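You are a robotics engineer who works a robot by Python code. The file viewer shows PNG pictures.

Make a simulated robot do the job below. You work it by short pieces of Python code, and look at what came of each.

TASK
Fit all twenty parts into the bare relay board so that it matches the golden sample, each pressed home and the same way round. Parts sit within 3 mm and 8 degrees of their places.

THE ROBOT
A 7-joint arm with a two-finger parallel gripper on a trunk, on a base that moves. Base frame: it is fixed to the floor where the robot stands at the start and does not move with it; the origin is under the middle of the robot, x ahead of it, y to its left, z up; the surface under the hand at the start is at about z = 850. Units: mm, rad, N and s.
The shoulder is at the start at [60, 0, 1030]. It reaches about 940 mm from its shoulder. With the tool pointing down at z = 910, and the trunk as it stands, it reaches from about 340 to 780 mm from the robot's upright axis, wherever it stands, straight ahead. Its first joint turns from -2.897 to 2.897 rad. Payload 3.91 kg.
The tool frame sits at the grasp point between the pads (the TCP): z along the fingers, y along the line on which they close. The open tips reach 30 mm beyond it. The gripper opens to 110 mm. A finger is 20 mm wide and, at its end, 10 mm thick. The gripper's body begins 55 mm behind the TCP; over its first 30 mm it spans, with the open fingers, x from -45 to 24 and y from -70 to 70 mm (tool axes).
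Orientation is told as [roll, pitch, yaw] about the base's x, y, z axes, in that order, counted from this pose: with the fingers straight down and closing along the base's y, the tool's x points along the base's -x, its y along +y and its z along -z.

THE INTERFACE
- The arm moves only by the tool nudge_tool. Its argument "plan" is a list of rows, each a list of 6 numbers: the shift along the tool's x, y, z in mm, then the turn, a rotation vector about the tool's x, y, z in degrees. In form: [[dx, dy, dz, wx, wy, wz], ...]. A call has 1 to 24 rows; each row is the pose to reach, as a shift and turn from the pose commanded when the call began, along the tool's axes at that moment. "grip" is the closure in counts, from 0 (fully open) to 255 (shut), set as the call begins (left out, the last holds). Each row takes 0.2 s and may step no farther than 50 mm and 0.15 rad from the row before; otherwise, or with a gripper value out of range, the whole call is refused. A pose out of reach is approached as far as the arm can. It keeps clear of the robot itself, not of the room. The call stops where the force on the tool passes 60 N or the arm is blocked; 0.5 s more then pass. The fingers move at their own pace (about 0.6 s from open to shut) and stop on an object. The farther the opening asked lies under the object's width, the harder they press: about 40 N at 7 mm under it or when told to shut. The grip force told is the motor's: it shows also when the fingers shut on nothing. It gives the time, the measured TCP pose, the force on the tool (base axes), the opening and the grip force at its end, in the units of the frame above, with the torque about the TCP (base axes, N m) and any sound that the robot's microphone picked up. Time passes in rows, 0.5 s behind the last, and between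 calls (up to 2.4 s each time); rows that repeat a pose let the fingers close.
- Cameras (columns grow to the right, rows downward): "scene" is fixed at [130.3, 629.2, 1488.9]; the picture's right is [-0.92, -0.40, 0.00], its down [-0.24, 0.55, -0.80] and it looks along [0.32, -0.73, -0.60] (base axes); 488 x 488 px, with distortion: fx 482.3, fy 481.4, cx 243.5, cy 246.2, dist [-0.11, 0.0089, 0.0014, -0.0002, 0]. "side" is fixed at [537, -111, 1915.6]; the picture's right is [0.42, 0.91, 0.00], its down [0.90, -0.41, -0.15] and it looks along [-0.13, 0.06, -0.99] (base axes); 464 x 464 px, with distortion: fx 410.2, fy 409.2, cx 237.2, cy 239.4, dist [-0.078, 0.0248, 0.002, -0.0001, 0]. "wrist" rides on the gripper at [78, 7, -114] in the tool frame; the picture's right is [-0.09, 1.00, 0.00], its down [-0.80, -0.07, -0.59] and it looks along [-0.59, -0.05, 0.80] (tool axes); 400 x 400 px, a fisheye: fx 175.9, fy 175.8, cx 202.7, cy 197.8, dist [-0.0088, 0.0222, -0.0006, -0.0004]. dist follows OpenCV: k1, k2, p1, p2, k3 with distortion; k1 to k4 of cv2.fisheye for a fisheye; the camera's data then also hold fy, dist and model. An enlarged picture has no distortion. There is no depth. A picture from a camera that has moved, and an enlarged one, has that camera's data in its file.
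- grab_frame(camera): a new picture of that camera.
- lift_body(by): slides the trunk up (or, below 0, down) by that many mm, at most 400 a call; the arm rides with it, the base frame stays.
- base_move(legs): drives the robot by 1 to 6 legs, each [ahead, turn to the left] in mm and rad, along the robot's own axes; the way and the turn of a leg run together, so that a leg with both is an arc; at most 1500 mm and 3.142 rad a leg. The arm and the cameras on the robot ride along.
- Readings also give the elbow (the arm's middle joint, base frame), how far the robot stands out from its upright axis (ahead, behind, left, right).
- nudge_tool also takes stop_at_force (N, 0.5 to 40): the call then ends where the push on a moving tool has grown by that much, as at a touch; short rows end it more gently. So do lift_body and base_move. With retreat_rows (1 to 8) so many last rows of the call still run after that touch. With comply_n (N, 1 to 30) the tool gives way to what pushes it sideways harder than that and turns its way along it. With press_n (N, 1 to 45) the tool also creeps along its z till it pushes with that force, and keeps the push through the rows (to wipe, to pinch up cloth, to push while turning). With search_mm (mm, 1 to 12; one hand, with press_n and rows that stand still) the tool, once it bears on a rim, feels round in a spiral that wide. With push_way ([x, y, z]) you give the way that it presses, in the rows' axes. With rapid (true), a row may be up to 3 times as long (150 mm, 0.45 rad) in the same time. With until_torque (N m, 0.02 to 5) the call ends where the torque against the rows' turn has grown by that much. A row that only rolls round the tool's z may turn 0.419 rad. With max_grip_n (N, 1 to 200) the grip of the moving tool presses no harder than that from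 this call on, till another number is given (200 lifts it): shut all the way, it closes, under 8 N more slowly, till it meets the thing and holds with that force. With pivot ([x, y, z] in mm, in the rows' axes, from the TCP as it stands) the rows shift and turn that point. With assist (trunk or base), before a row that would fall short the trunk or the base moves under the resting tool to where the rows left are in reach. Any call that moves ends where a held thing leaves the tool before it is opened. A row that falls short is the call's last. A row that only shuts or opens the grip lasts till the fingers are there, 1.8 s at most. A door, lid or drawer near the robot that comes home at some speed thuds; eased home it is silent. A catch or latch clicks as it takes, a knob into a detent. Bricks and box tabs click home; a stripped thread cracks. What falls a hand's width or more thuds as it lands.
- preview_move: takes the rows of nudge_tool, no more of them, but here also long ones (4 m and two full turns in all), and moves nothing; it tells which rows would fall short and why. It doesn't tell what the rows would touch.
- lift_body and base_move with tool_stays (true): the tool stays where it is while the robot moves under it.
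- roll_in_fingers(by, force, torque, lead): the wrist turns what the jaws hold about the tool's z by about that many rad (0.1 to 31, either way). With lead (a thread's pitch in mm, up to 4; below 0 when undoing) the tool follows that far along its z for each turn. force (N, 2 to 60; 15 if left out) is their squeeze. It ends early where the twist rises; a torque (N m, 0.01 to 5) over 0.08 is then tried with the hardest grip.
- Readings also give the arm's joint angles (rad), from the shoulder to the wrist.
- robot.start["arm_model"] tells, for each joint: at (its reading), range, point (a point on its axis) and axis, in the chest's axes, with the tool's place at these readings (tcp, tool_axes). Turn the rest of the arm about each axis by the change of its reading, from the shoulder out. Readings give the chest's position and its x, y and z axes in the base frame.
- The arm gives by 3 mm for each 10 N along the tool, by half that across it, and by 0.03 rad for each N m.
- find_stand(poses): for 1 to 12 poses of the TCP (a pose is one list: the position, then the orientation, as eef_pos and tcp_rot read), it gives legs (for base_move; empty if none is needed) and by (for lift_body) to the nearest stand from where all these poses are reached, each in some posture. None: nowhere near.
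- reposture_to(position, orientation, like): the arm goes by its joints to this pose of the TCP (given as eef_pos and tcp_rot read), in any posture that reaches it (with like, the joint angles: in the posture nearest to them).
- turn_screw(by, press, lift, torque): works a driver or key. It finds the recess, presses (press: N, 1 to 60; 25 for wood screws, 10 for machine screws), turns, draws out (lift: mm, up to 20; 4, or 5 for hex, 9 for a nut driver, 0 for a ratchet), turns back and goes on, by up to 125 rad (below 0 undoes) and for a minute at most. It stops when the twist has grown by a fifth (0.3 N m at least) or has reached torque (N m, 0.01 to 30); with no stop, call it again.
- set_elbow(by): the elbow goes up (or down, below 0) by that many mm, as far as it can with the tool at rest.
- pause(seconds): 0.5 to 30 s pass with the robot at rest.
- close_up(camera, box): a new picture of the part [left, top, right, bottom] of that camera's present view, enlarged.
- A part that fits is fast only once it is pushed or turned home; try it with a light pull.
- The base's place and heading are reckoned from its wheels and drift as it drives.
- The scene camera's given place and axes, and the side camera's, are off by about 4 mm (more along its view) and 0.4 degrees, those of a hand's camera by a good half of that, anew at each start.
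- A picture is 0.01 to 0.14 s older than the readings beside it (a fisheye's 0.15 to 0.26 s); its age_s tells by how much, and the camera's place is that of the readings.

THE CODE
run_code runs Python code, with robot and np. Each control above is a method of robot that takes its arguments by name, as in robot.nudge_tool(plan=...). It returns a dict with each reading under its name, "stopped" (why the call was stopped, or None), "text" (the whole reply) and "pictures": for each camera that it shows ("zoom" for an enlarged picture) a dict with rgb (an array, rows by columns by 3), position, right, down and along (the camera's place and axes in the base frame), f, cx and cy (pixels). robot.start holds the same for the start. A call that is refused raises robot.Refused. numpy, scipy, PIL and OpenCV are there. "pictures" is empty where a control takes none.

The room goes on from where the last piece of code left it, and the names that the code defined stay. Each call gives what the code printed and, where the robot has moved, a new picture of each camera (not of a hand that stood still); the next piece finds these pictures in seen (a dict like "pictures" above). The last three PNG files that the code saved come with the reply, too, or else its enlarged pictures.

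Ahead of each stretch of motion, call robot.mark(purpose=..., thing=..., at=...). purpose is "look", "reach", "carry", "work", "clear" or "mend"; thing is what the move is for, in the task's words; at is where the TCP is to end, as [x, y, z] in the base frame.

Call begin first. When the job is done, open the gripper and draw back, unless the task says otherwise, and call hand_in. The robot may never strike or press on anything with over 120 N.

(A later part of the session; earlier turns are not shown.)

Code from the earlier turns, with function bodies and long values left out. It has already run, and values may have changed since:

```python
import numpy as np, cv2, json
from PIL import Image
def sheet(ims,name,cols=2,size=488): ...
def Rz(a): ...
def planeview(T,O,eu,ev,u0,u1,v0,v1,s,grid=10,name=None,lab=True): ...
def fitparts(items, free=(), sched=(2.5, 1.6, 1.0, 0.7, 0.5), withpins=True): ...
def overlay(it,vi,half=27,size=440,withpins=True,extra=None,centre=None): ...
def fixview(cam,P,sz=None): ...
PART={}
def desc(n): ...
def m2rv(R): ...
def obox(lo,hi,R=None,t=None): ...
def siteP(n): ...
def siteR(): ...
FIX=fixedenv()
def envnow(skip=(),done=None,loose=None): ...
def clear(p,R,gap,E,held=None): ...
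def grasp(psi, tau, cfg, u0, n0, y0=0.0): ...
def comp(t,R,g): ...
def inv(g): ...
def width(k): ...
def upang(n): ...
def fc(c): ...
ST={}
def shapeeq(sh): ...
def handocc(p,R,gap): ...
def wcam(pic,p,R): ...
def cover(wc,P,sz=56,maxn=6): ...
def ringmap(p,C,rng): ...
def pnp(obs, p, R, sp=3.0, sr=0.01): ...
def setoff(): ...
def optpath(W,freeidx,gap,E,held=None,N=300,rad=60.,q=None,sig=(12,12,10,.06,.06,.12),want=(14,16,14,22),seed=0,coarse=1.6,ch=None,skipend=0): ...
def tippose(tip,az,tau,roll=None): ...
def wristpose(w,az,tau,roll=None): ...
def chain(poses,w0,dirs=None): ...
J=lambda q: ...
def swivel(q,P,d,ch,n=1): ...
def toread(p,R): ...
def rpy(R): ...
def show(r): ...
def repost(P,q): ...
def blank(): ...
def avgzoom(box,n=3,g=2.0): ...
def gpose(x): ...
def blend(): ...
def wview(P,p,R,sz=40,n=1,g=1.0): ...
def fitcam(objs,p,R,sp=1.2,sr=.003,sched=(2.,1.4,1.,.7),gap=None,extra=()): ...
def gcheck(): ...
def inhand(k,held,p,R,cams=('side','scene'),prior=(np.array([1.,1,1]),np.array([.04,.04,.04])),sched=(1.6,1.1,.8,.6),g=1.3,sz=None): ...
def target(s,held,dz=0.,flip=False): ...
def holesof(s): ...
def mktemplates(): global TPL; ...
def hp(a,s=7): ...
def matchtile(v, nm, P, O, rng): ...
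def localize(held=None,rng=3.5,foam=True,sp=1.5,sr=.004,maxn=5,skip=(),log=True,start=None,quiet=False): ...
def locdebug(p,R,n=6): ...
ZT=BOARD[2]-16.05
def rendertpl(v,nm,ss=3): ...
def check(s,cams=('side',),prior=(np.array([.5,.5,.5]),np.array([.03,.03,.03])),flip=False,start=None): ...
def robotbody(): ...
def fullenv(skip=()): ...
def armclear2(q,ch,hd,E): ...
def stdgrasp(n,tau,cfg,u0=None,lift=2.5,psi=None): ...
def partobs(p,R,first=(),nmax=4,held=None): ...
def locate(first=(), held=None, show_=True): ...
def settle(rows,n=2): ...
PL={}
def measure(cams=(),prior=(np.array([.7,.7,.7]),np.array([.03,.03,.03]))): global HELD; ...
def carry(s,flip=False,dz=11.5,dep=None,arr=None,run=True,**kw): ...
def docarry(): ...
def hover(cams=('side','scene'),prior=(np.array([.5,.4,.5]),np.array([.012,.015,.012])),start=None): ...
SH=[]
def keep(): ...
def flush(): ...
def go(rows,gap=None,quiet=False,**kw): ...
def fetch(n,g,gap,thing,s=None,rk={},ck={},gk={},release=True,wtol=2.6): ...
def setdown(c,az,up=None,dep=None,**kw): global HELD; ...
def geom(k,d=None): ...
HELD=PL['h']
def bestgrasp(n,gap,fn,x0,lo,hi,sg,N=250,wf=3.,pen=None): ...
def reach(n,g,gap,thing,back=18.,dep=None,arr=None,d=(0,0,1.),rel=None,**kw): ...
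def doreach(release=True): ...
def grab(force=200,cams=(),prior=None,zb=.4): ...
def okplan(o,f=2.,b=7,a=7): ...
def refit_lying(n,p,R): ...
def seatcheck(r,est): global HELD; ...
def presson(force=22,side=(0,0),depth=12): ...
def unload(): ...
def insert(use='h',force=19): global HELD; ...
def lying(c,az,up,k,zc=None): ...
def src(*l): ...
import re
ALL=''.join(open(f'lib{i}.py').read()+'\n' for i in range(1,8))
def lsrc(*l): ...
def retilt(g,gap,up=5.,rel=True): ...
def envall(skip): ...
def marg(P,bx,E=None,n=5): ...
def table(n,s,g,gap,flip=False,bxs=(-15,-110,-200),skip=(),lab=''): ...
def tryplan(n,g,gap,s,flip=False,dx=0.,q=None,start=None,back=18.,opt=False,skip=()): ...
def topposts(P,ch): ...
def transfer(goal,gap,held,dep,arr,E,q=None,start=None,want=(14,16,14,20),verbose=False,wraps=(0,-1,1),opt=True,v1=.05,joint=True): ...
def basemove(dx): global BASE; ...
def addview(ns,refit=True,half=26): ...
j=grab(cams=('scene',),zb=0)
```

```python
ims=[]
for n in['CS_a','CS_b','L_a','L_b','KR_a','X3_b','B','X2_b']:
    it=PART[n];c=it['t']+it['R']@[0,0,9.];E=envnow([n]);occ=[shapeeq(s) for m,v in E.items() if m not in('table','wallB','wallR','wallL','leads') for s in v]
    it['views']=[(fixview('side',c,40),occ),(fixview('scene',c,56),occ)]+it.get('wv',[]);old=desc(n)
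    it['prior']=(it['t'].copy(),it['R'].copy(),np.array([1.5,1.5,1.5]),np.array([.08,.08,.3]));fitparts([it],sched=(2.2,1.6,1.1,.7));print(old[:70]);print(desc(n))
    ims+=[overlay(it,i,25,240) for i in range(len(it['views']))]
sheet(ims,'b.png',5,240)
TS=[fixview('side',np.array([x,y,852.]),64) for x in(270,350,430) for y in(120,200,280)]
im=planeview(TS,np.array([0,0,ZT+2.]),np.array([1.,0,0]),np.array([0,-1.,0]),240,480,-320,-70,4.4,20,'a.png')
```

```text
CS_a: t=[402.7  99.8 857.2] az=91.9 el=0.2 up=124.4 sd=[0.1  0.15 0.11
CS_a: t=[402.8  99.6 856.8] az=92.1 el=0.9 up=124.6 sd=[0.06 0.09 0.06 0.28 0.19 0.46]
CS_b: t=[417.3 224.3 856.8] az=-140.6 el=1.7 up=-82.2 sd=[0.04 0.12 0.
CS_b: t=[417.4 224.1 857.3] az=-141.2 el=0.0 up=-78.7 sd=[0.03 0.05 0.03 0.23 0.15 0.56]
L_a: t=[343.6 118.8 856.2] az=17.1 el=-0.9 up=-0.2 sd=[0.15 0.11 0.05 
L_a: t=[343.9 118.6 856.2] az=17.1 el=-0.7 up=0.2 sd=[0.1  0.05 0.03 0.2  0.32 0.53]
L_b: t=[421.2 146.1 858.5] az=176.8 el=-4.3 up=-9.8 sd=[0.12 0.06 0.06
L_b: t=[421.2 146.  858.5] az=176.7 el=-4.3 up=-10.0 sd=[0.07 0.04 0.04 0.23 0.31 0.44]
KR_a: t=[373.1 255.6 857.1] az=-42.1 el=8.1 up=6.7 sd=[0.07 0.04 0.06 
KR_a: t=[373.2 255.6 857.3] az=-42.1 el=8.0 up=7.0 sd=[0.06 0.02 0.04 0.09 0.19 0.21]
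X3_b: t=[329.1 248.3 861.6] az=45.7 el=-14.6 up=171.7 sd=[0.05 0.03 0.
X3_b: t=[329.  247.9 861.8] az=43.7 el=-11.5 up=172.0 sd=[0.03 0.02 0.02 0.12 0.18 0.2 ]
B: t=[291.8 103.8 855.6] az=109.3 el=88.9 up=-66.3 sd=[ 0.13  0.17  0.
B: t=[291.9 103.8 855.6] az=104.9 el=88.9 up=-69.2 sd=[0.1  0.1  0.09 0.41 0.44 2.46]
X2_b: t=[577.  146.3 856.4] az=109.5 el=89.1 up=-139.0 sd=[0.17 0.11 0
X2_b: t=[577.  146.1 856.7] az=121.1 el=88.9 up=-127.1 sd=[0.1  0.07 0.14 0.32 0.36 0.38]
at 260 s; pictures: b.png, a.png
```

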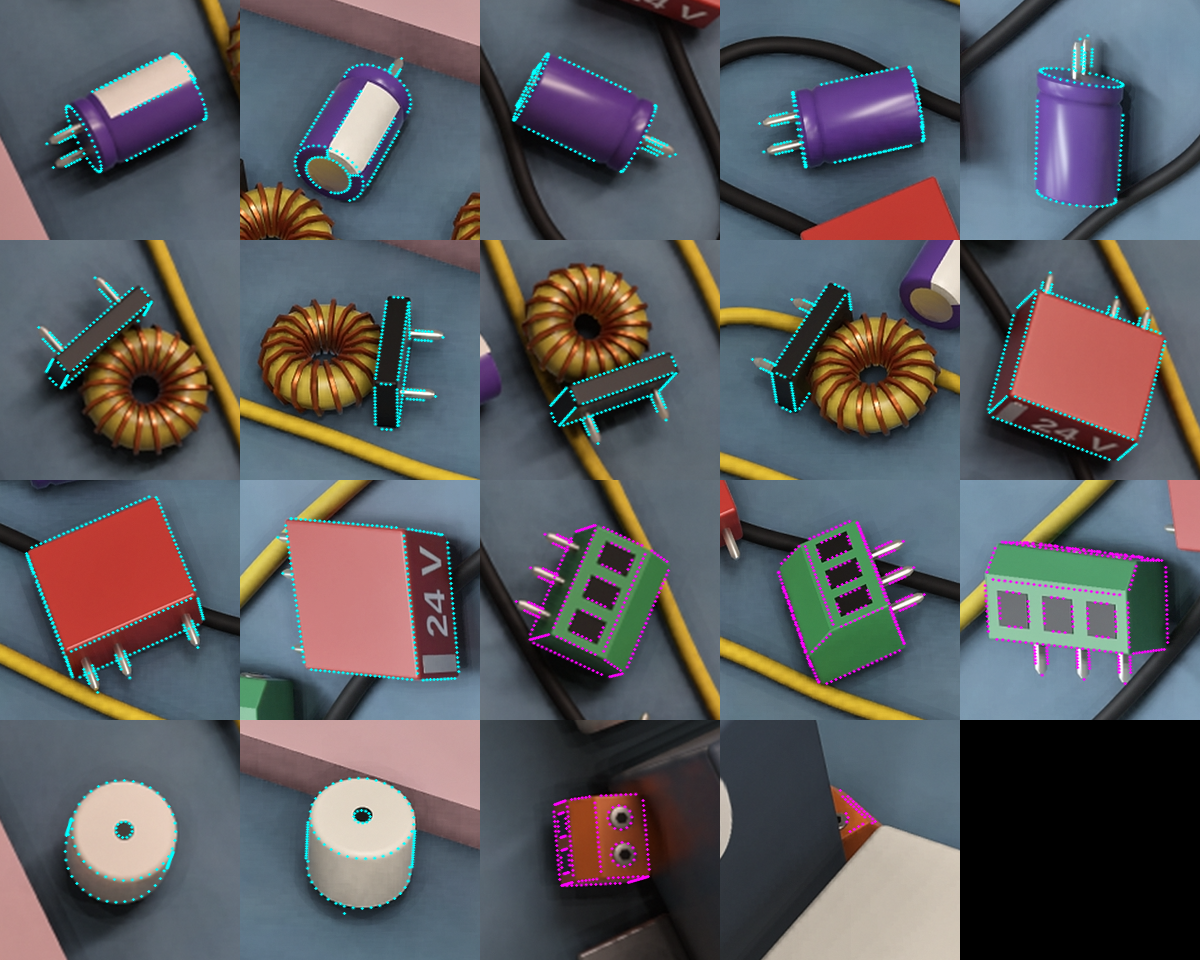

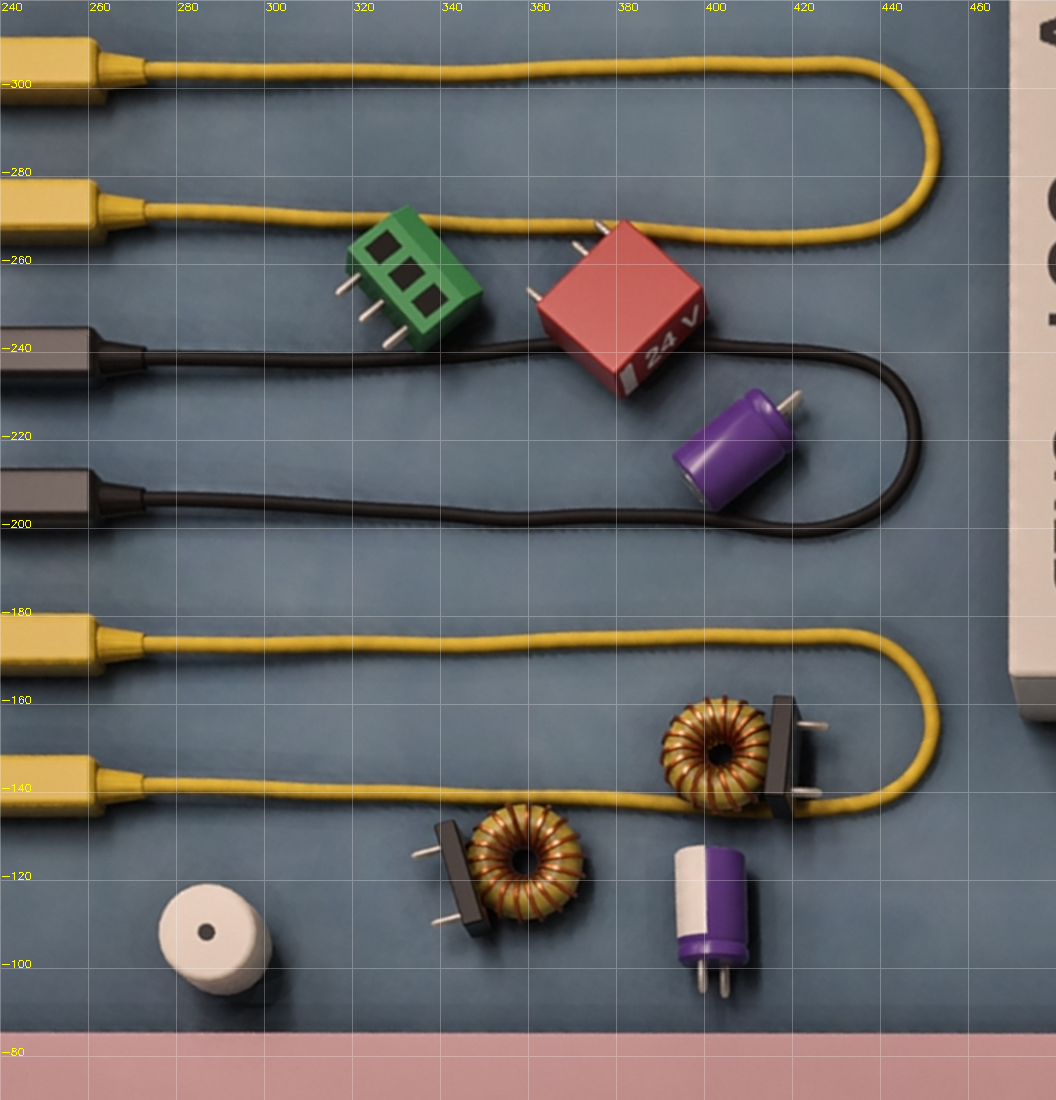

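```python
def seg(a,b,r=2.):
    a=np.array([*a,ZT+2]);b=np.array([*b,ZT+2]);d=b-a;L=np.linalg.norm(d);d/=L;x=np.cross(d,[0,0,1.]);return ('c',(a+b)/2,np.array([x,np.cross(d,x),d]).T,np.array([r,r,L/2+.5]))
LD=[[(272,141.3),(380,138),(420,136),(435,137),(445,141.5),(452,155),(448,169),(438,175.3),(400,175.5),(272,173.5)],
[(272,206.5),(355,202),(398,202.4),(420,199.5),(432,201),(442,207),(448,223),(440,236.5),(430,239.5),(400,241.5),(365,241.5),(335,238.5),(272,238.5)],
[(272,272),(380,268),(420,266),(438,268),(447,273),(452,288),(446,301),(436,305),(272,304)]]
FIX['leads']=[seg(a,b) for l in LD for a,b in zip(l,l[1:])]+[obox([218,y-8,840],[275,y+8,ZT+14]) for y in(141,174,206,239,271,304,336,369)]+[obox([222,330,840],[453,700,ZT+4])]
for n,s in(('CS_a','C4'),('CS_b','C3')):
  it=PART[n]
  for cfg in'FB':
    for tau in(42,48,54):
      for lift in(2.5,4.5):
        g=stdgrasp(n,tau,cfg,lift=lift);GP=comp(it['t'],it['R'],g);H=target(s,('CS',)+inv(g))
        print(n,cfg,tau,lift,'pick',fc(clear(*GP,25,fullenv([n]))),'| home',fc(clear(*H,25,envnow())))
blank()
```

```text
CS_a F 42 2.5 pick 1.9:L_b 20.3:white | home 3.0:board 31.5:C5
CS_a F 42 4.5 pick 2.8:L_b 21.4:white | home 3.0:board 31.6:C5
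CS_a F 48 2.5 pick 2.1:table 24.7:white | home 3.0:board 24.5:C5
CS_a F 48 4.5 pick 4.1:table 26.1:white | home 3.0:board 24.9:C5
CS_a F 54 2.5 pick 2.1:table 29.7:white | home 3.0:board 10.5:KR_b
CS_a F 54 4.5 pick 4.1:table 31.3:white | home 3.0:board 9.6:KR_b
CS_a B 42 2.5 pick 1.9:L_b 20.3:white | home 3.0:board 26.7:C5
CS_a B 42 4.5 pick 2.8:L_b 21.4:white | home 3.0:board 28.0:C5
CS_a B 48 2.5 pick 2.1:table 24.7:white | home 3.0:board 22.3:C5
CS_a B 48 4.5 pick 4.1:table 26.1:white | home 3.0:board 23.1:X3
CS_a B 54 2.5 pick 2.1:table 29.7:white | home 3.0:board 17.6:X3
CS_a B 54 4.5 pick 4.1:table 31.3:white | home 3.0:board 17.4:X3
CS_b F 42 2.5 pick -0.9:leads 26.0:L_a | home 3.0:board 19.9:U2
CS_b F 42 4.5 pick 0.6:leads 27.7:L_a | home 3.0:board 19.9:U2
CS_b F 48 2.5 pick -1.6:leads 34.6:L_a | home 3.0:board 4.0:U2
CS_b F 48 4.5 pick 0.4:leads 36.4:L_a | home 3.0:board 4.0:U2
CS_b F 54 2.5 pick -1.1:leads 43.0:L_a | home 1.0:U1 -1.9:U2
CS_b F 54 4.5 pick 0.5:leads 44.9:L_a | home 0.6:U1 -1.4:U2
CS_b B 42 2.5 pick -0.9:leads 12.9:B | home 3.0:board 14.9:C2
CS_b B 42 4.5 pick 0.6:leads 14.9:B | home 3.0:board 14.1:C2
CS_b B 48 2.5 pick -1.6:leads 28.9:B | home 3.0:board 6.4:C2
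CS_b B 48 4.5 pick 0.4:leads 30.9:B | home 3.0:board 5.1:C2
CS_b B 54 2.5 pick -1.1:leads 44.4:B | home 1.0:U1 0.4:C2
CS_b B 54 4.5 pick 0.5:leads 46.4:B | home 0.6:U1 -0.9:C2
at 260 s; pictures: none, as the robot has not moved
```

```python
for cfg in'FB':
    print(cfg);tryplan('CS_a',stdgrasp('CS_a',47,cfg,lift=2.8),25,'C4')
blank()
```

```text
F
plan wrap=J cost=4.9 n=17 err=0.3 mar=0.40(4, 7) dq=0.21 f=3.9:C2@0 b=38.8:white@16 a=137.6:white@16 q=[-0.75  1.   -0.28  1.72 -0.5   0.9  -0.65]
plan wrap=0 cost=7.8 n=26 err=0.1 mar=0.23(4, 17) dq=0.12 f=9.4:L_b@0 b=31.9:white@0 h=4.0:board@25 a=111.1:K1@25 q=[-0.03  1.03 -0.71  2.25 -0.08 -0.67  0.86]
   home mar 0.33 0.0
B
plan wrap=J cost=10.7 n=33 err=0.2 mar=0.40(4, 15) dq=0.12 f=3.9:C2@0 b=38.8:white@32 a=131.2:white@32 q=[-1.06  1.15 -0.73  1.72  0.05  0.83  2.06]
plan wrap=J cost=14.3 n=33 err=0.2 mar=0.26(4, 26) dq=0.25 f=9.6:L_b@0 b=31.2:C5@32 h=4.0:board@32 a=111.7:KR_b@32 q=[-0.39  1.5  -1.16  2.25 -0.48 -0.85 -1.4 ]
   home mar 0.33 0.0
at 260 s; pictures: none, as the robot has not moved
```

```python
SH.clear()
fetch('CS_a',stdgrasp('CS_a',47,'F',lift=2.8),25,'purple capacitor for C4',s='C4',rk=dict(back=20))
```

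```text
plan wrap=J cost=4.9 n=17 err=0.3 mar=0.40(4, 7) dq=0.22 f=3.9:C2@0 b=40.6:white@16 a=139.2:white@16 q=[-0.75  0.99 -0.29  1.72 -0.5   0.9  -0.66]
at grasp 2.4:table 24.1:white 121.0:KR_a
t=264.6 d=[-2.3  2.6  1.9] F=[-0.1, -0.3, 0.8] gap=29.5 gf=0.0 q=[-0.74  0.99 -0.27  1.73 -0.52  0.91 -0.64]  
Traceback (most recent call last):
  File "code149", line 2, in <module>
    fetch('CS_a',stdgrasp('CS_a',47,'F',lift=2.8),25,'purple capacitor for C4',s='C4',rk=dict(back=20))
    ~~~~~^^^^^^^^^^^^^^^^^^^^^^^^^^^^^^^^^^^^^^^^^^^^^^^^^^^^^^^^^^^^^^^^^^^^^^^^^^^^^^^^^^^^^^^^^^^^^^
  File "code85", line 26, in fetch
    r=doreach(release)
  File "code92", line 10, in doreach
    p,R=locate([PL['n']]);ST['cmd']=(p,R);return r
        ~~~~~~^^^^^^^^^^^
  File "code76", line 9, in rendertpl
    A=np.c_[B[:,1]/TS,B[:,0]/TS,q[:3]-x0*B[:,0]-y0*B[:,1]-v['position']];K=np.array([[v['f']*ss,0,(v['cx']+.5)*ss-.5],[0,v['f']*ss,(v['cy']+.5)*ss-.5],[0,0,1]])
            ~~~~~~^~~
ValueError: operands could not be broadcast together with shapes (3,) (9,)
at 265 s; pictures: scene, wrist, side, 1001_zoom.png, 1002_zoom.png, 1003_zoom.png
```

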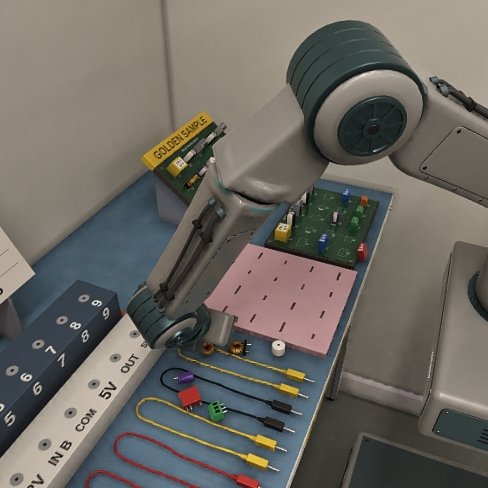

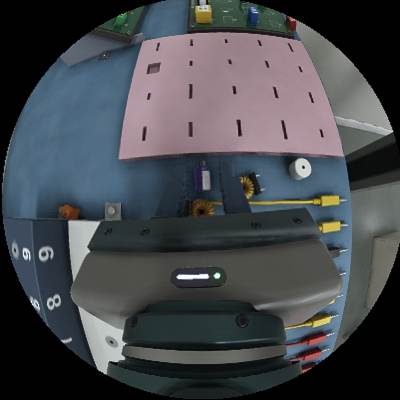

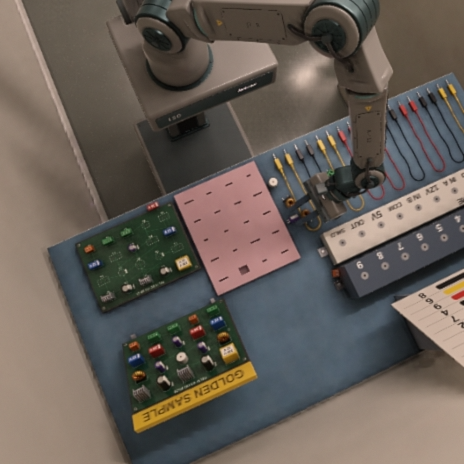

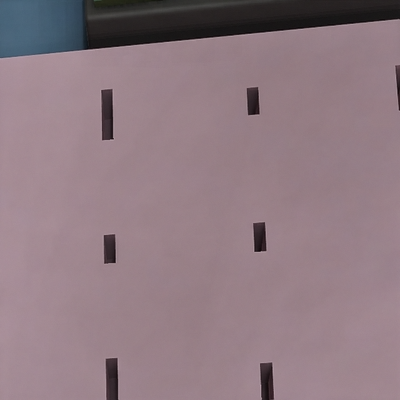

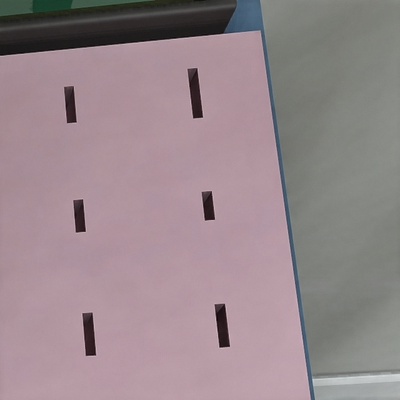

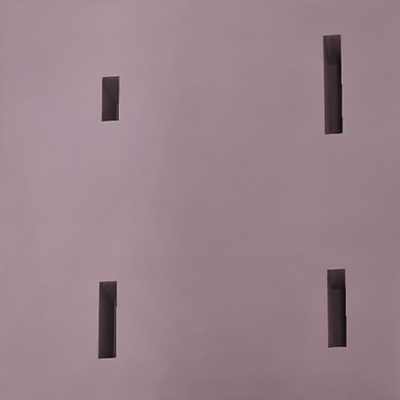

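```python
import linecache
hits=[l for l in ALL.split('\n') if re.search(r'\bTS\s*=',l)]
for k,v in list(linecache.cache.items()):
    if k.startswith('code') and len(v)>2: hits+=[k+': '+l.strip() for l in v[2] if re.search(r'\bTS\s*=',l)]
print([h[:160] for h in hits]);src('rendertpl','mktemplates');lsrc('mktemplates')
print({k:[getattr(a,'shape',a) for a in v] for k,v in TPL.items()})
blank()
```

```text
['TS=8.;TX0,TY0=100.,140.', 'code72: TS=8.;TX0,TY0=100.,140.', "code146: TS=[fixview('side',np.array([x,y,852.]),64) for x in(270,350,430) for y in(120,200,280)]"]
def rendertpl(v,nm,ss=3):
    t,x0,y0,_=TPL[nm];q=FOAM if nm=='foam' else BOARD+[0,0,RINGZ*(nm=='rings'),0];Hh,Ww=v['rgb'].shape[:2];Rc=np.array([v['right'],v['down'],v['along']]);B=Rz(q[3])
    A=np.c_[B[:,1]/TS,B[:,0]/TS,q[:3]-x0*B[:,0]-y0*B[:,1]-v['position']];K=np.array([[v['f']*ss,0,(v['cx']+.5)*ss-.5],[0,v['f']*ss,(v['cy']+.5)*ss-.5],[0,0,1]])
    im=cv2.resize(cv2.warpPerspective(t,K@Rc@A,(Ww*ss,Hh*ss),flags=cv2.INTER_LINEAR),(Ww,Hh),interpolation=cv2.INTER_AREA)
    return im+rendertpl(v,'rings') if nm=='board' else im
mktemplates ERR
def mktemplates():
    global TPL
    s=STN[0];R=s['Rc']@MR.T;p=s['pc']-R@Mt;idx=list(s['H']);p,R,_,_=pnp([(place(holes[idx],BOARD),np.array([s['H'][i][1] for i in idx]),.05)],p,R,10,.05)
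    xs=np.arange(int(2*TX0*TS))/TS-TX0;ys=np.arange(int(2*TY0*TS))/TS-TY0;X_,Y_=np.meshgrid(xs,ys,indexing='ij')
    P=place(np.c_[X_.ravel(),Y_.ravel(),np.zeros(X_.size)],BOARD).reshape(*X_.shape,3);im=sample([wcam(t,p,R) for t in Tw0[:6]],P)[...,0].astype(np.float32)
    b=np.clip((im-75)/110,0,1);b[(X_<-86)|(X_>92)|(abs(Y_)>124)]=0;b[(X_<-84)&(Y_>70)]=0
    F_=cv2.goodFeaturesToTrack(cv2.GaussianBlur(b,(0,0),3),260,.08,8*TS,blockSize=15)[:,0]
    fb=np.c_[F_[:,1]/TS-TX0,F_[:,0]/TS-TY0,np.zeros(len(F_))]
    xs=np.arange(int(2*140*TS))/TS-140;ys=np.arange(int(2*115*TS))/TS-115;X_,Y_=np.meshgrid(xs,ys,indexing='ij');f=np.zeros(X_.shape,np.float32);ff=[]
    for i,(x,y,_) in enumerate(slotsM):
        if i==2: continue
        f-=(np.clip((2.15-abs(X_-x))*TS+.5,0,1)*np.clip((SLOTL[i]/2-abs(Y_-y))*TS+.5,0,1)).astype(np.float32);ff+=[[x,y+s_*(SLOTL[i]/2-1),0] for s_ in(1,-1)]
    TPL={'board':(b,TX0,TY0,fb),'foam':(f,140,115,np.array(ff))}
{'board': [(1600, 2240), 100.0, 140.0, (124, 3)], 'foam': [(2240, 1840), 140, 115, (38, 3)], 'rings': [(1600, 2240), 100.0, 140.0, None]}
at 265 s; pictures: none, as the robot has not moved
```

```python
TS=8.
p,R=locate([PL['n']]);ST['cmd']=(p,R);print(ST['true'][0]-PL['rows'][-1][0]);keep()
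it=PART['B'];v=wview(it['t']+[0,0,4],p,R,40,3,1.5);it['wv']=[(v,[])];print(it['t']-v['position'])
sheet([overlay(dict(it,views=it['wv']),0,22,400),v],'a.png',2,400);keep();flush()
```

```text
loc n=7+30 med=0.18 -guess=[-1.5 -0.   0.3] [-0.05  0.12 -0.21] -cmd=[-1.32  1.44  1.3 ] [-0.15  0.11  0.14] sd=[0.1  0.1  0.14]
CS_a moved [-0.05  0.   -0.14] [-0.3 -0.4 -0.3]
true-cmd [-1.32  1.44  1.3 ] [-0.15  0.11  0.14]
[-1.324  1.445  1.301]
[-101.757  -47.384 -186.214]
at 265 s; pictures: a.png
```

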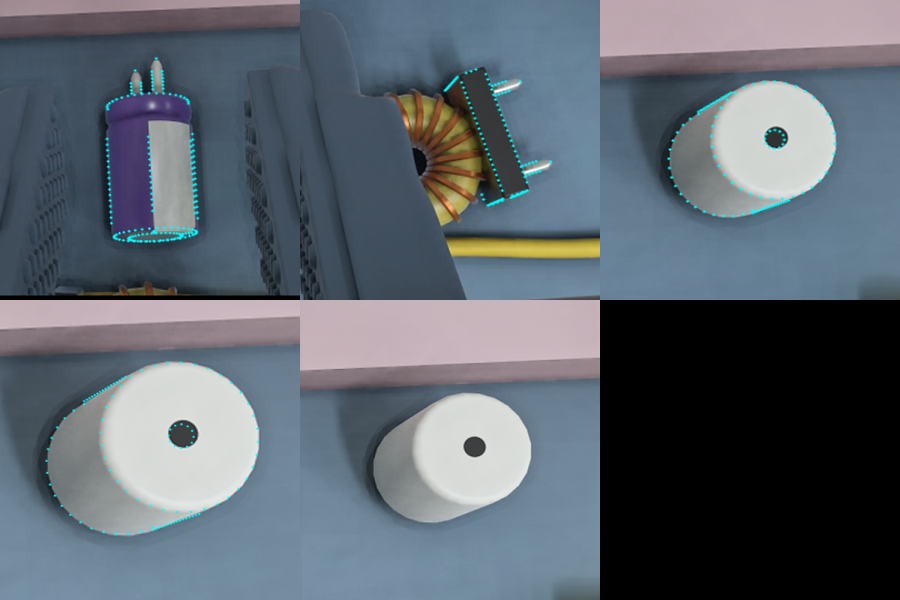

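```python
def rest(s=None,ck={},gk={},wtol=2.6):
    j=grab(**gk)
    if j is None: return flush()
    keep()
    if abs(ST['gap']+1-width(HELD[0]))>wtol: print('ODD WIDTH');return flush()
    if s: carry(s,**ck);keep()
    flush()
rest('C4')
```

```text
t=267.4 d=[ 0.4 -0.6  0.9] F=[-1.8, 0.1, 0.3] gap=14.7 gf=40.0 q=[-0.74  1.03 -0.26  1.7  -0.52  0.88 -0.62]  
inhand d [ 0.47 -0.15  0.82] [0.3  0.87 0.97] sd [0.25 0.4  0.09 0.44 0.34 0.72]
plan wrap=0 cost=7.9 n=26 err=0.1 mar=0.22(4, 18) dq=0.12 f=9.7:L_b@0 b=31.9:white@0 h=4.0:board@25 a=107.9:K1@25 q=[-0.06  1.06 -0.74  2.25 -0.07 -0.68  0.92]
at home 1.9:board 24.1:C5 96.9:K1
t=273.7 d=[ 2.9 -2.3 -1.9] F=[0.3, 0.4, -0.4] gap=14.7 gf=39.5 q=[-0.03  1.04 -0.7   2.24 -0.05 -0.67  0.87]  
loc n=27+0 med=0.19 -guess=[-0.  -0.4 -0.5] [ 0.13 -0.04 -0.09] -cmd=[ 0.3  -1.82 -1.56] [ 0.29 -0.03 -0.2 ] sd=[0.04 0.02 0.03]
inhand d [ 0.33 -0.28 -0.43] [0.16 0.39 0.23] sd [0.19 0.3  0.09 0.41 0.35 0.52]
inhand d [ 0.01 -0.02 -0.07] [0.34 0.44 0.21] sd [0.09 0.14 0.06 0.35 0.28 0.47]
wrist pins - site [ 0.53 -1.94  2.41] [0.45 0.36 0.03]
all pins - site [ 0.49 -1.92  2.34] [0.79 0.79 0.24]
at 274 s; pictures: scene, wrist, side, a.png
```

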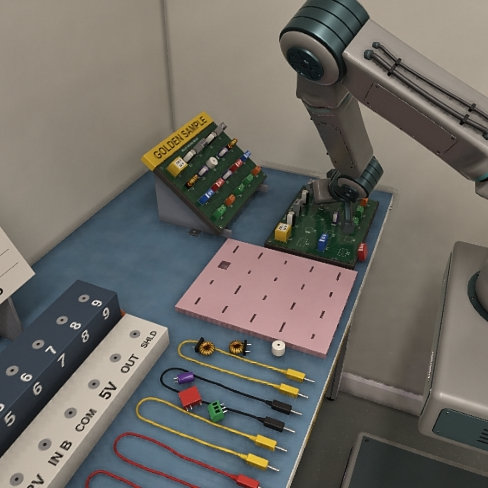

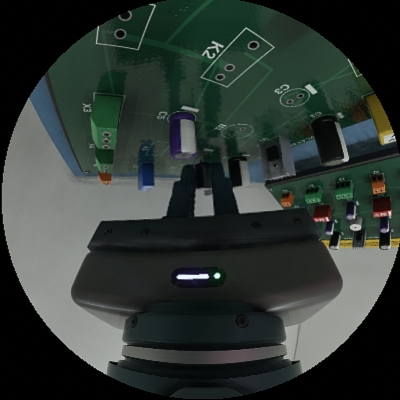

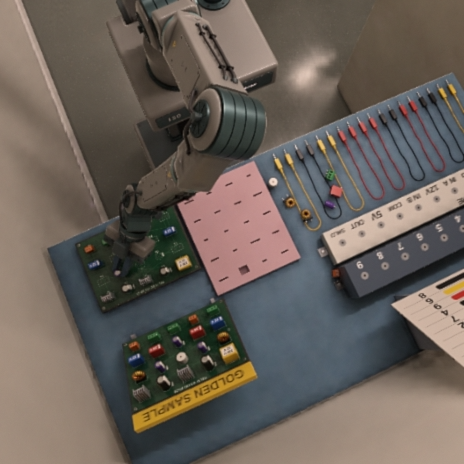

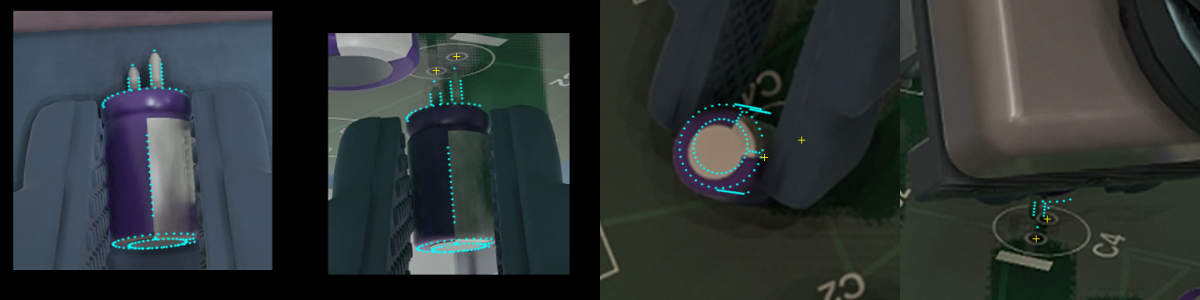

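```python
def rehover(prior=(np.array([1.2,1.2,.8]),np.array([.04,.04,.04])),sched=(2.6,2.,1.4,1.,.7),cams=('side','scene'),h0=None,half=20):
    s=PL['s'];pt,Rt=PL['true'];Rs=siteR()@(Rz(np.pi) if PL['flip'] else np.eye(3))
    h,it=inhand(HELD[0],h0 or PL['h'],pt,Rt,cams=cams,prior=prior,sched=sched)
    print('pins - site',(it['t']-7*it['R'][:,2]-siteP(s)).round(2),np.degrees(m2rv(it['R']@Rs.T)).round(2))
    sheet([overlay(it,i,half,400,extra=holesof(s),centre=it['t']+[0,0,7+8*(i==1)]) for i in range(len(it['views']))],'a.png',len(it['views']),400);PL['h2']=h;PL['it2']=it;return h
h=rehover()
```

```text
inhand d [ 1.22 -2.02 -0.4 ] [-1.3  -1.47 -0.78] sd [0.07 0.11 0.05 0.33 0.22 0.56]
pins - site [ 1.89 -4.09  1.89] [-0.51 -0.68 -0.54]
at 274 s; pictures: a.png
```

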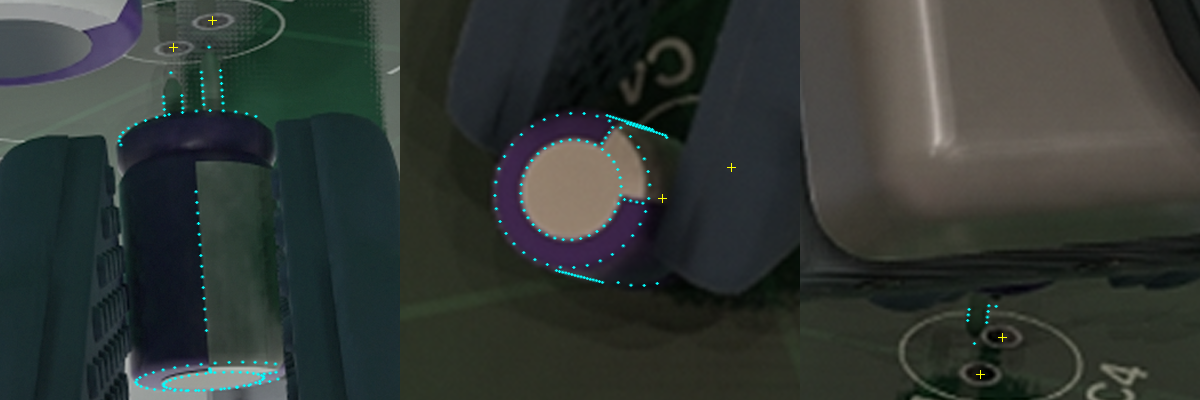

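```python
def hover(cams=('side','scene'),prior=(np.array([.5,.4,.5]),np.array([.012,.015,.012])),start=None):
    s=PL['s'];pt,Rt=localize(HELD,rng=4,start=start or blend());Rs=siteR()@(Rz(np.pi) if PL['flip'] else np.eye(3))
    h1,it1=inhand(HELD[0],HELD,pt,Rt,cams=(),prior=prior);h,it=inhand(HELD[0],h1,pt,Rt,cams=cams,prior=(np.array([1.,1.,.8]),np.array([.025,.025,.025])),sched=(2.6,2.,1.4,1.,.7))
    for nm,j in(('wrist',it1),('all',it)): print(nm,'pins - site',(j['t']-7*j['R'][:,2]-siteP(s)).round(2),np.degrees(m2rv(j['R']@Rs.T)).round(2))
    sheet([overlay(it,i,24,380,extra=holesof(s),centre=it['t']+[0,0,8+6*(i==1)]) for i in range(len(it['views']))],'a.png',len(it['views']),380);PL.update(true=(pt,Rt),h=h,h1=h1,it=it)
print(fc(clear(*target('C4',PL['h2'],0),24,envnow())))
r=insert('h2')
```

```text
3.0:board 26.9:C5
t 276.9 stopped in row 13: | heard snap | F [0.4, 0.8, -3.0] gap 14.7
inhand d [-0.15  0.4   0.02] [-1.06 -0.11  0.76] sd [0.26 0.38 0.11 0.5  0.43 0.85]
part - site [0.04 0.44 0.04] [-1.52 -0.12  0.69]
OK
at 277 s; pictures: scene, wrist, side, a.png
```

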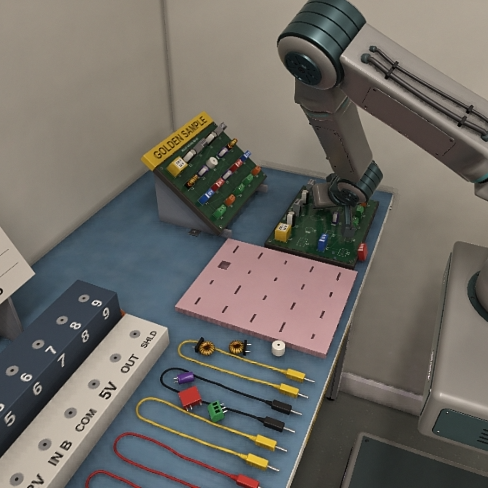

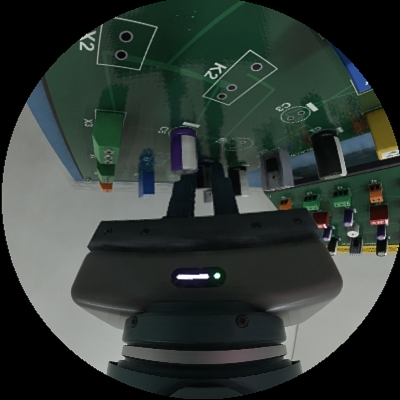

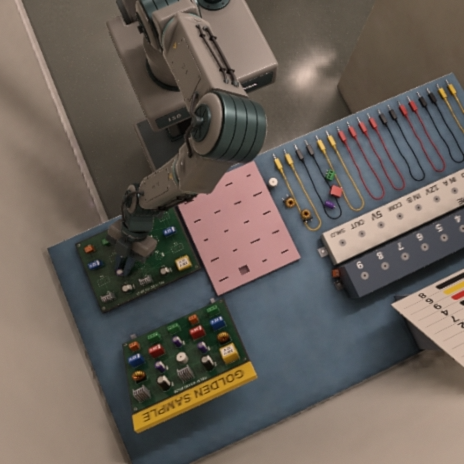

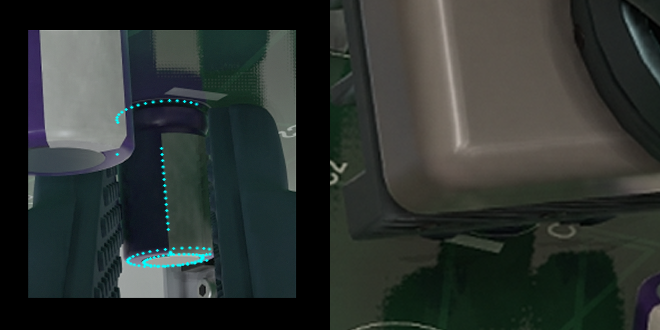

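```python
n='CS_b';it=PART[n];ps=upang(n);En=envnow();E=fullenv([n])
for cfg in'FB':
  for tau in(38,42):
    t_=np.radians(tau)
    for dps in(-6,-3,0,3,6):
      for d in(4.2,):
        g=grasp(ps+dps,tau,cfg,3+10*np.sin(t_),-d+10*np.cos(t_));GP=comp(it['t'],it['R'],g);H=target('C3',('CS',)+inv(g))
        print(cfg,tau,dps,d,'pick',fc(clear(*GP,23,E)),'closed',fc(clear(*GP,16,E)[:1]),'| home',fc(clear(*H,24,En)))
for cfg in'FB': tryplan(n,stdgrasp(n,41,cfg,lift=4),23,'C3')
blank()
```

```text
F 38 -6 4.2 pick -1.2:leads 19.2:L_a closed -1.1:leads | home 3.0:board 30.0:U1
F 38 -3 4.2 pick -1.1:leads 20.4:L_a closed -1.0:leads | home 3.0:board 29.6:U1
F 38 0 4.2 pick -0.3:leads 21.6:L_a closed -0.3:leads | home 3.0:board 29.4:U1
F 38 3 4.2 pick 0.6:leads 22.9:L_a closed 0.6:leads | home 3.0:board 29.4:U1
F 38 6 4.2 pick 1.4:table 24.1:L_a closed 1.6:leads | home 3.0:board 29.4:U1
F 42 -6 4.2 pick -1.8:leads 24.4:L_a closed -1.8:leads | home 3.0:board 25.9:U2
F 42 -3 4.2 pick -1.3:leads 25.8:L_a closed -1.3:leads | home 3.0:board 21.5:U2
F 42 0 4.2 pick -0.3:leads 27.1:L_a closed -0.3:leads | home 3.0:board 19.9:U2
F 42 3 4.2 pick 0.7:leads 28.4:L_a closed 0.6:leads | home 3.0:board 19.9:U2
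F 42 6 4.2 pick 1.4:table 29.7:L_a closed 1.6:leads | home 3.0:board 19.9:U2
B 38 -6 4.2 pick -1.2:leads 2.7:B closed -1.1:leads | home 3.0:board 22.9:C2
B 38 -3 4.2 pick -1.1:leads 3.0:B closed -1.0:leads | home 3.0:board 21.3:C2
B 38 0 4.2 pick -0.3:leads 3.4:B closed -0.3:leads | home 3.0:board 20.5:C2
B 38 3 4.2 pick 0.6:leads 3.7:B closed 0.6:leads | home 3.0:board 20.3:C2
B 38 6 4.2 pick 1.4:table 3.9:B closed 1.6:leads | home 3.0:board 20.6:C2
B 42 -6 4.2 pick -1.8:leads 13.4:B closed -1.8:leads | home 3.0:board 17.5:C2
B 42 -3 4.2 pick -1.3:leads 13.9:B closed -1.3:leads | home 3.0:board 15.4:C2
B 42 0 4.2 pick -0.3:leads 14.2:B closed -0.3:leads | home 3.0:board 14.3:C2
B 42 3 4.2 pick 0.7:leads 14.5:B closed 0.6:leads | home 3.0:board 14.1:C2
B 42 6 4.2 pick 1.4:table 14.8:B closed 1.6:leads | home 3.0:board 14.4:C2
plan wrap=0 cost=6.6 n=21 err=0.2 mar=0.22(4, 17) dq=0.13 f=3.7:C4@0 b=36.1:K1@0 a=108.4:B@20 q=[ 0.39  1.11  0.76  2.31  0.05 -0.78  2.2 ]
plan wrap=J cost=15.8 n=35 err=0.2 mar=0.17(4, 6) dq=0.11 f=8.9:KR_a@0 b=22.3:K1@22 h=4.0:board@34 a=57.3:K1@17 q=[ 0.61  1.07 -0.22  1.45 -2.56 -1.34  0.25]
   home mar 0.31 0.2
plan wrap=0 cost=5.6 n=19 err=0.2 mar=0.22(4, 15) dq=0.14 f=3.7:C4@0 b=29.7:B@18 a=111.3:K1@0 q=[-0.54  0.89 -0.23  2.31 -0.41 -0.95  0.2 ]
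plan wrap=J cost=7.3 n=24 err=0.3 mar=0.21(4, 3) dq=0.15 f=8.9:KR_a@0 b=22.3:B@0 h=4.0:board@23 a=64.8:wallR@23 q=[0.9  1.07 0.23 1.45 0.22 1.24 0.51]
   home mar 0.79 0.2
at 277 s; pictures: none, as the robot has not moved
```

```python
SH.clear();tau=43;t_=np.radians(tau)
g=grasp(ps+5,tau,'B',3.3+10*np.sin(t_),-4.7+10*np.cos(t_))
o=reach('CS_b',g,23,'purple capacitor for C3',back=17)
if okplan(o): r=doreach(True);print(ST['true'][0]-PL['rows'][-1][0])
```

```text
plan wrap=0 cost=5.6 n=19 err=0.2 mar=0.22(4, 15) dq=0.14 f=3.7:C4@0 b=33.9:B@18 a=111.3:K1@0 q=[-0.68  0.9  -0.34  2.31 -0.34 -0.92  0.2 ]
at grasp 0.8:leads 16.9:B 107.3:B
t=281.9 d=[-1.7  1.2  1.1] F=[-0.4, -0.3, 1.3] gap=24.2 gf=0.0 q=[-0.66  0.89 -0.31  2.32 -0.34 -0.92  0.18]  
loc n=0+3 med=0.05 -guess=[-0.1 -1.6 -0.5] [-0.09 -0.04 -0.06] -cmd=[-0.81 -0.62  0.43] [0.02 0.06 0.13] sd=[1.2  0.67 0.73]
fitcam [-0.83  0.22  0.28] [ 0.01 -0.03 -0.01] sd [0.2  0.13 0.12]
CS_b moved [-0.12  0.09 -0.01] [-0.2 -0.2  0.4]
true-cmd [-1.64 -0.4   0.71] [0.03 0.03 0.12]
[-1.636 -0.397  0.706]
at 282 s; pictures: scene, wrist, side, a.png
```

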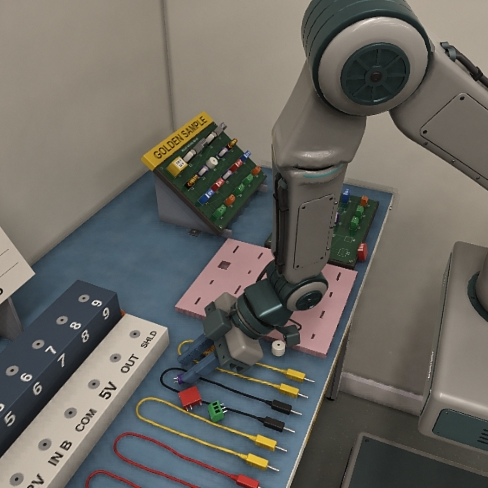

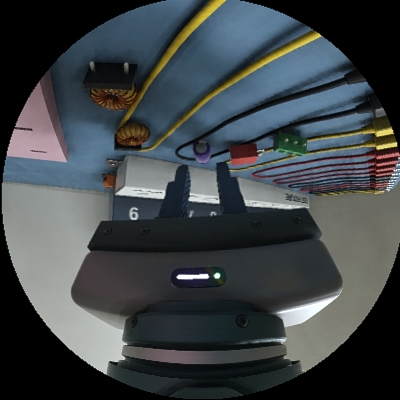

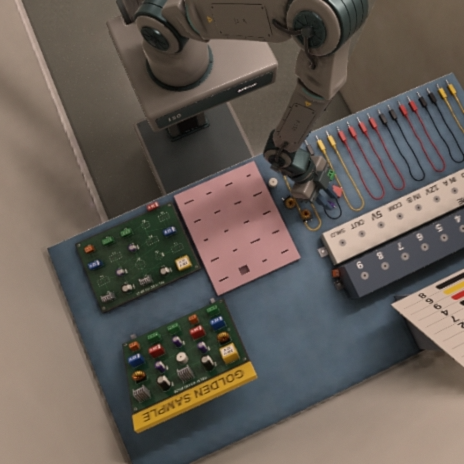

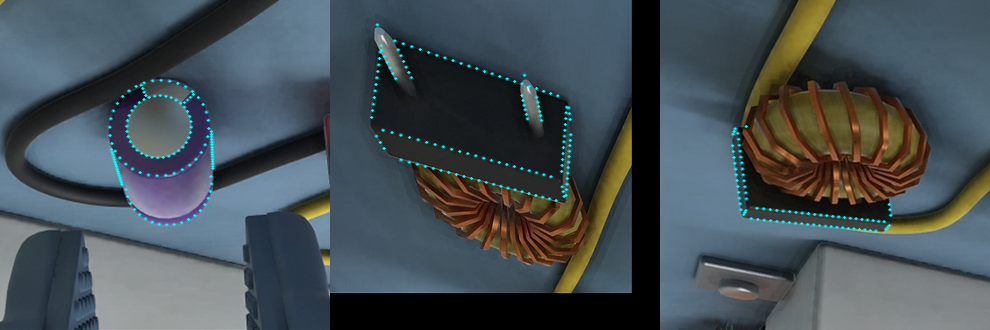

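```python
SH.clear();addview(['KR_a','X3_b','L_a','L_b']);im=Image.open('a.png');im.save('b.png')
rest('C3',gk=dict(cams=('side','scene'),zb=0))
```

```text
4 KR_a: t=[373.3 255.6 857.5] az=-42.4 el=7.0 up=6.4 sd=[0.03 0.02 0.02 0.08 0.14 0.13]
4 X3_b: t=[329.  247.9 861.8] az=43.9 el=-11.7 up=171.7 sd=[0.02 0.02 0.02 0.11 0.16 0.15]
3 L_a: t=[343.9 118.6 856.3] az=16.9 el=-0.7 up=0.5 sd=[0.05 0.03 0.03 0.18 0.27 0.31]
3 L_b: t=[421.3 146.  858.4] az=176.8 el=-4.5 up=-9.7 sd=[0.04 0.03 0.04 0.2  0.29 0.29]
t=283.9 d=[-1.7  2.6 -1.1] F=[-0.4, -0.3, 0.0] gap=14.4 gf=40.0 q=[-0.66  0.94 -0.3   2.29 -0.31 -0.94  0.16]  
inhand d [ 0.45 -0.61 -0.31] [-3.31 -1.03  1.5 ] sd [0.08 0.09 0.07 0.29 0.26 1.1 ]
plan wrap=J cost=7.7 n=25 err=0.2 mar=0.22(4, 3) dq=0.15 f=8.6:KR_a@0 b=18.1:C2@24 h=4.0:board@24 a=53.0:wallR@22 q=[0.83 1.12 0.13 1.35 0.3  1.39 0.42]
at home 3.0:board 7.3:C2 53.1:wallR
t=290.0 d=[ 0.8  2.4 -0.5] F=[0.1, -0.1, -0.6] gap=14.5 gf=40.3 q=[0.81 1.12 0.1  1.35 0.31 1.4  0.41]  
loc n=33+46 med=0.21 -guess=[-0.9 -0.1  1.9] [ 0.08  0.03 -0.25] -cmd=[ 0.17  0.75 -0.11] [-0.14  0.33 -0.04] sd=[0.04 0.02 0.07]
inhand d [-0.16 -0.52  0.03] [-1.11 -0.31 -0.01] sd [0.21 0.2  0.45 0.42 0.49 0.68]
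inhand d [ 0.13 -0.03 -1.16] [ 4.62  1.59 -0.54] sd [0.07 0.11 0.06 0.28 0.19 0.63]
wrist pins - site [-0.14  0.01  4.4 ] [-1.25  0.02 -0.04]
all pins - site [-0.2   0.52  3.25] [ 3.38  1.59 -0.6 ]
at 290 s; pictures: scene, wrist, side, b.png, a.png
```

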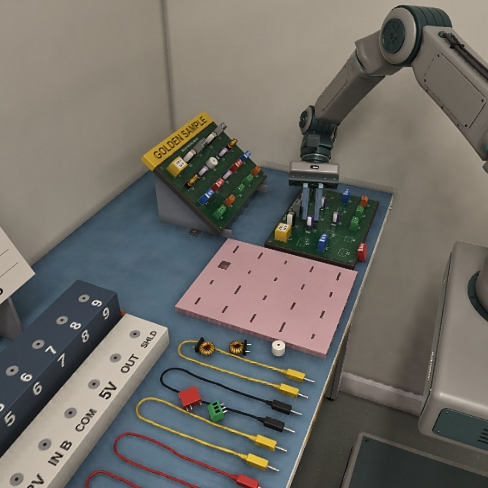

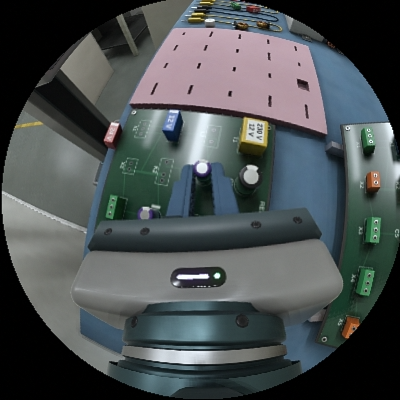

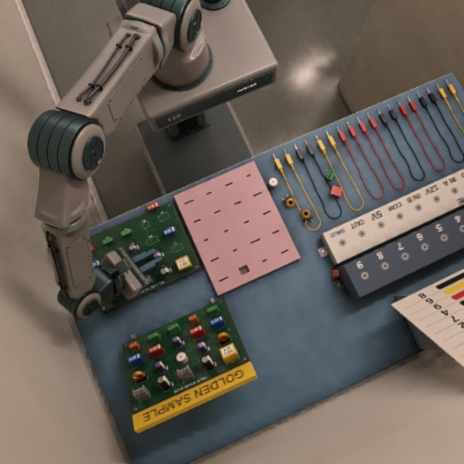

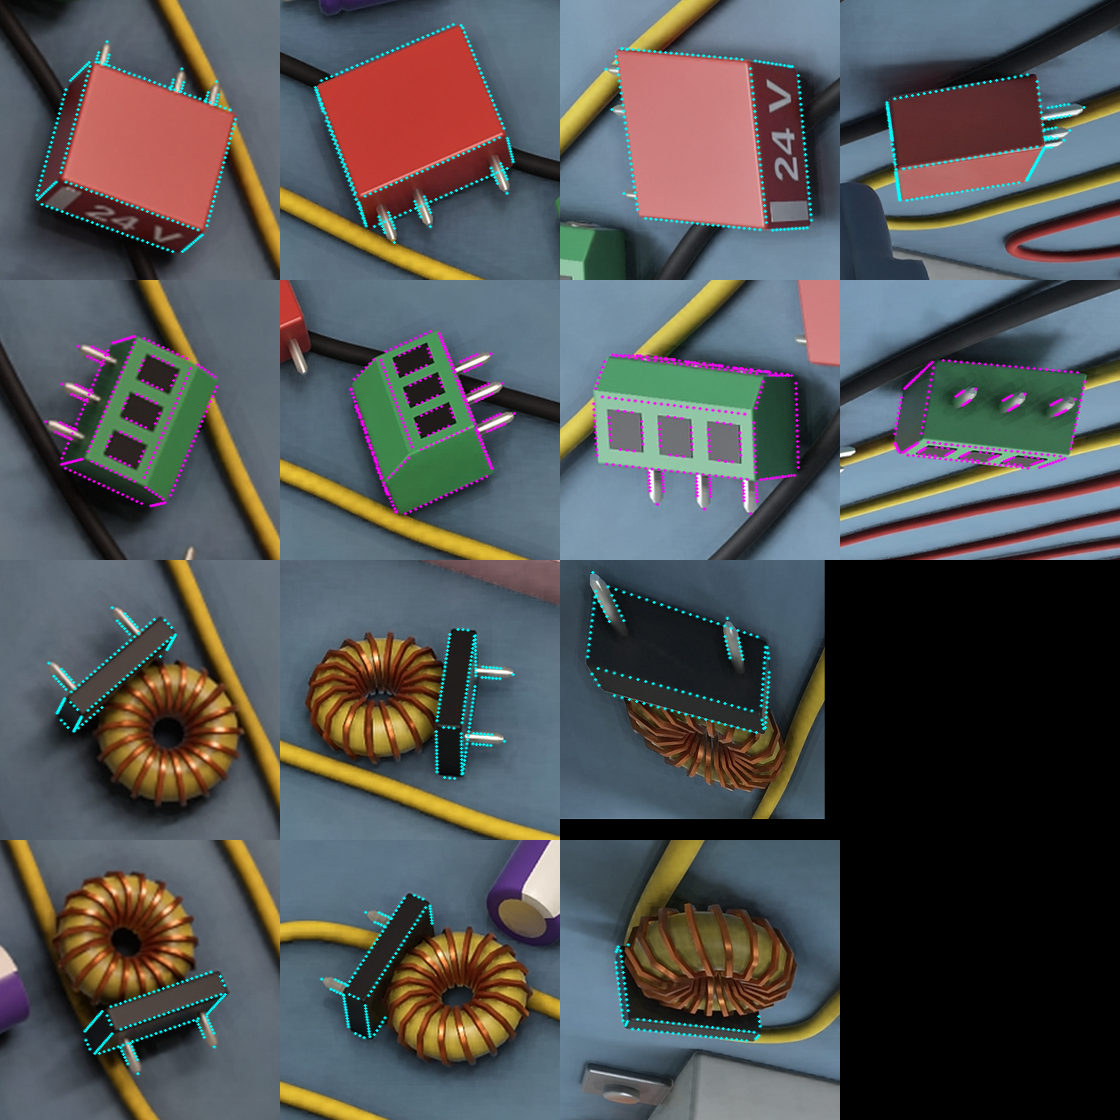

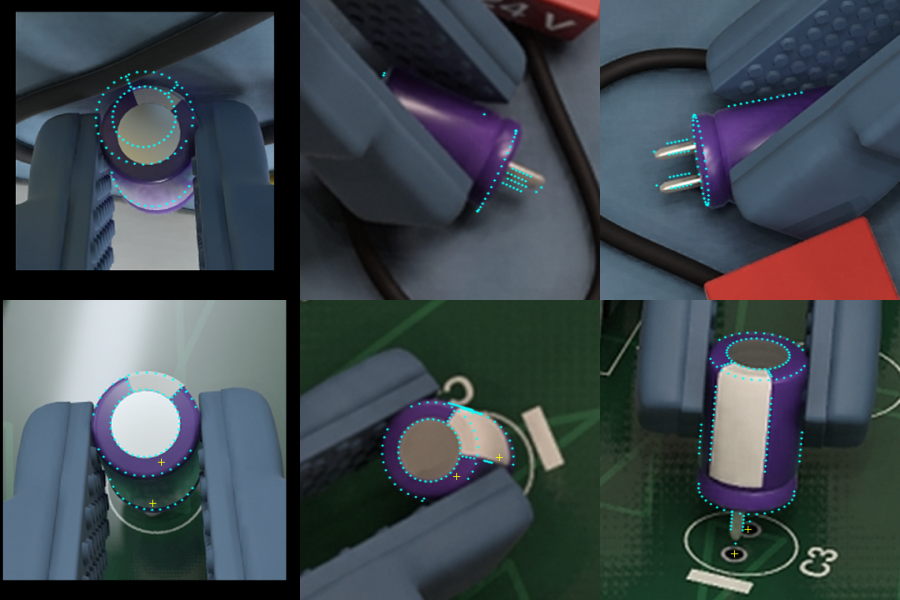

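```python
print(fc(clear(*target('C3',PL['h'],0),24,envnow())))
h=rehover(prior=(np.array([1.,1.,.8]),np.array([.04,.04,.04])),sched=(1.2,.9,.6))
if np.linalg.norm(h[1]-PL['h'][1])<.8 and np.linalg.norm(m2rv(h[2]@PL['h'][2].T))<.03: r=insert('h2')
```

```text
4.7:board 15.4:C2
inhand d [-0.03  0.16 -0.02] [0.41 0.07 0.03] sd [0.07 0.11 0.07 0.28 0.19 0.71]
pins - site [-0.23  0.73  3.24] [ 3.79  1.65 -0.58]
t 292.6 stopped in row 10: | heard None | F [-1.7, 0.8, 0.4] gap 14.5
inhand d [-0.14  0.11 -0.24] [0.31 0.44 0.06] sd [0.1  0.12 0.14 0.3  0.25 0.7 ]
part - site [-0.53  0.42  3.61] [0.78 0.46 0.05]
NOT SEATED
at 293 s; pictures: scene, wrist, side, a.png
```

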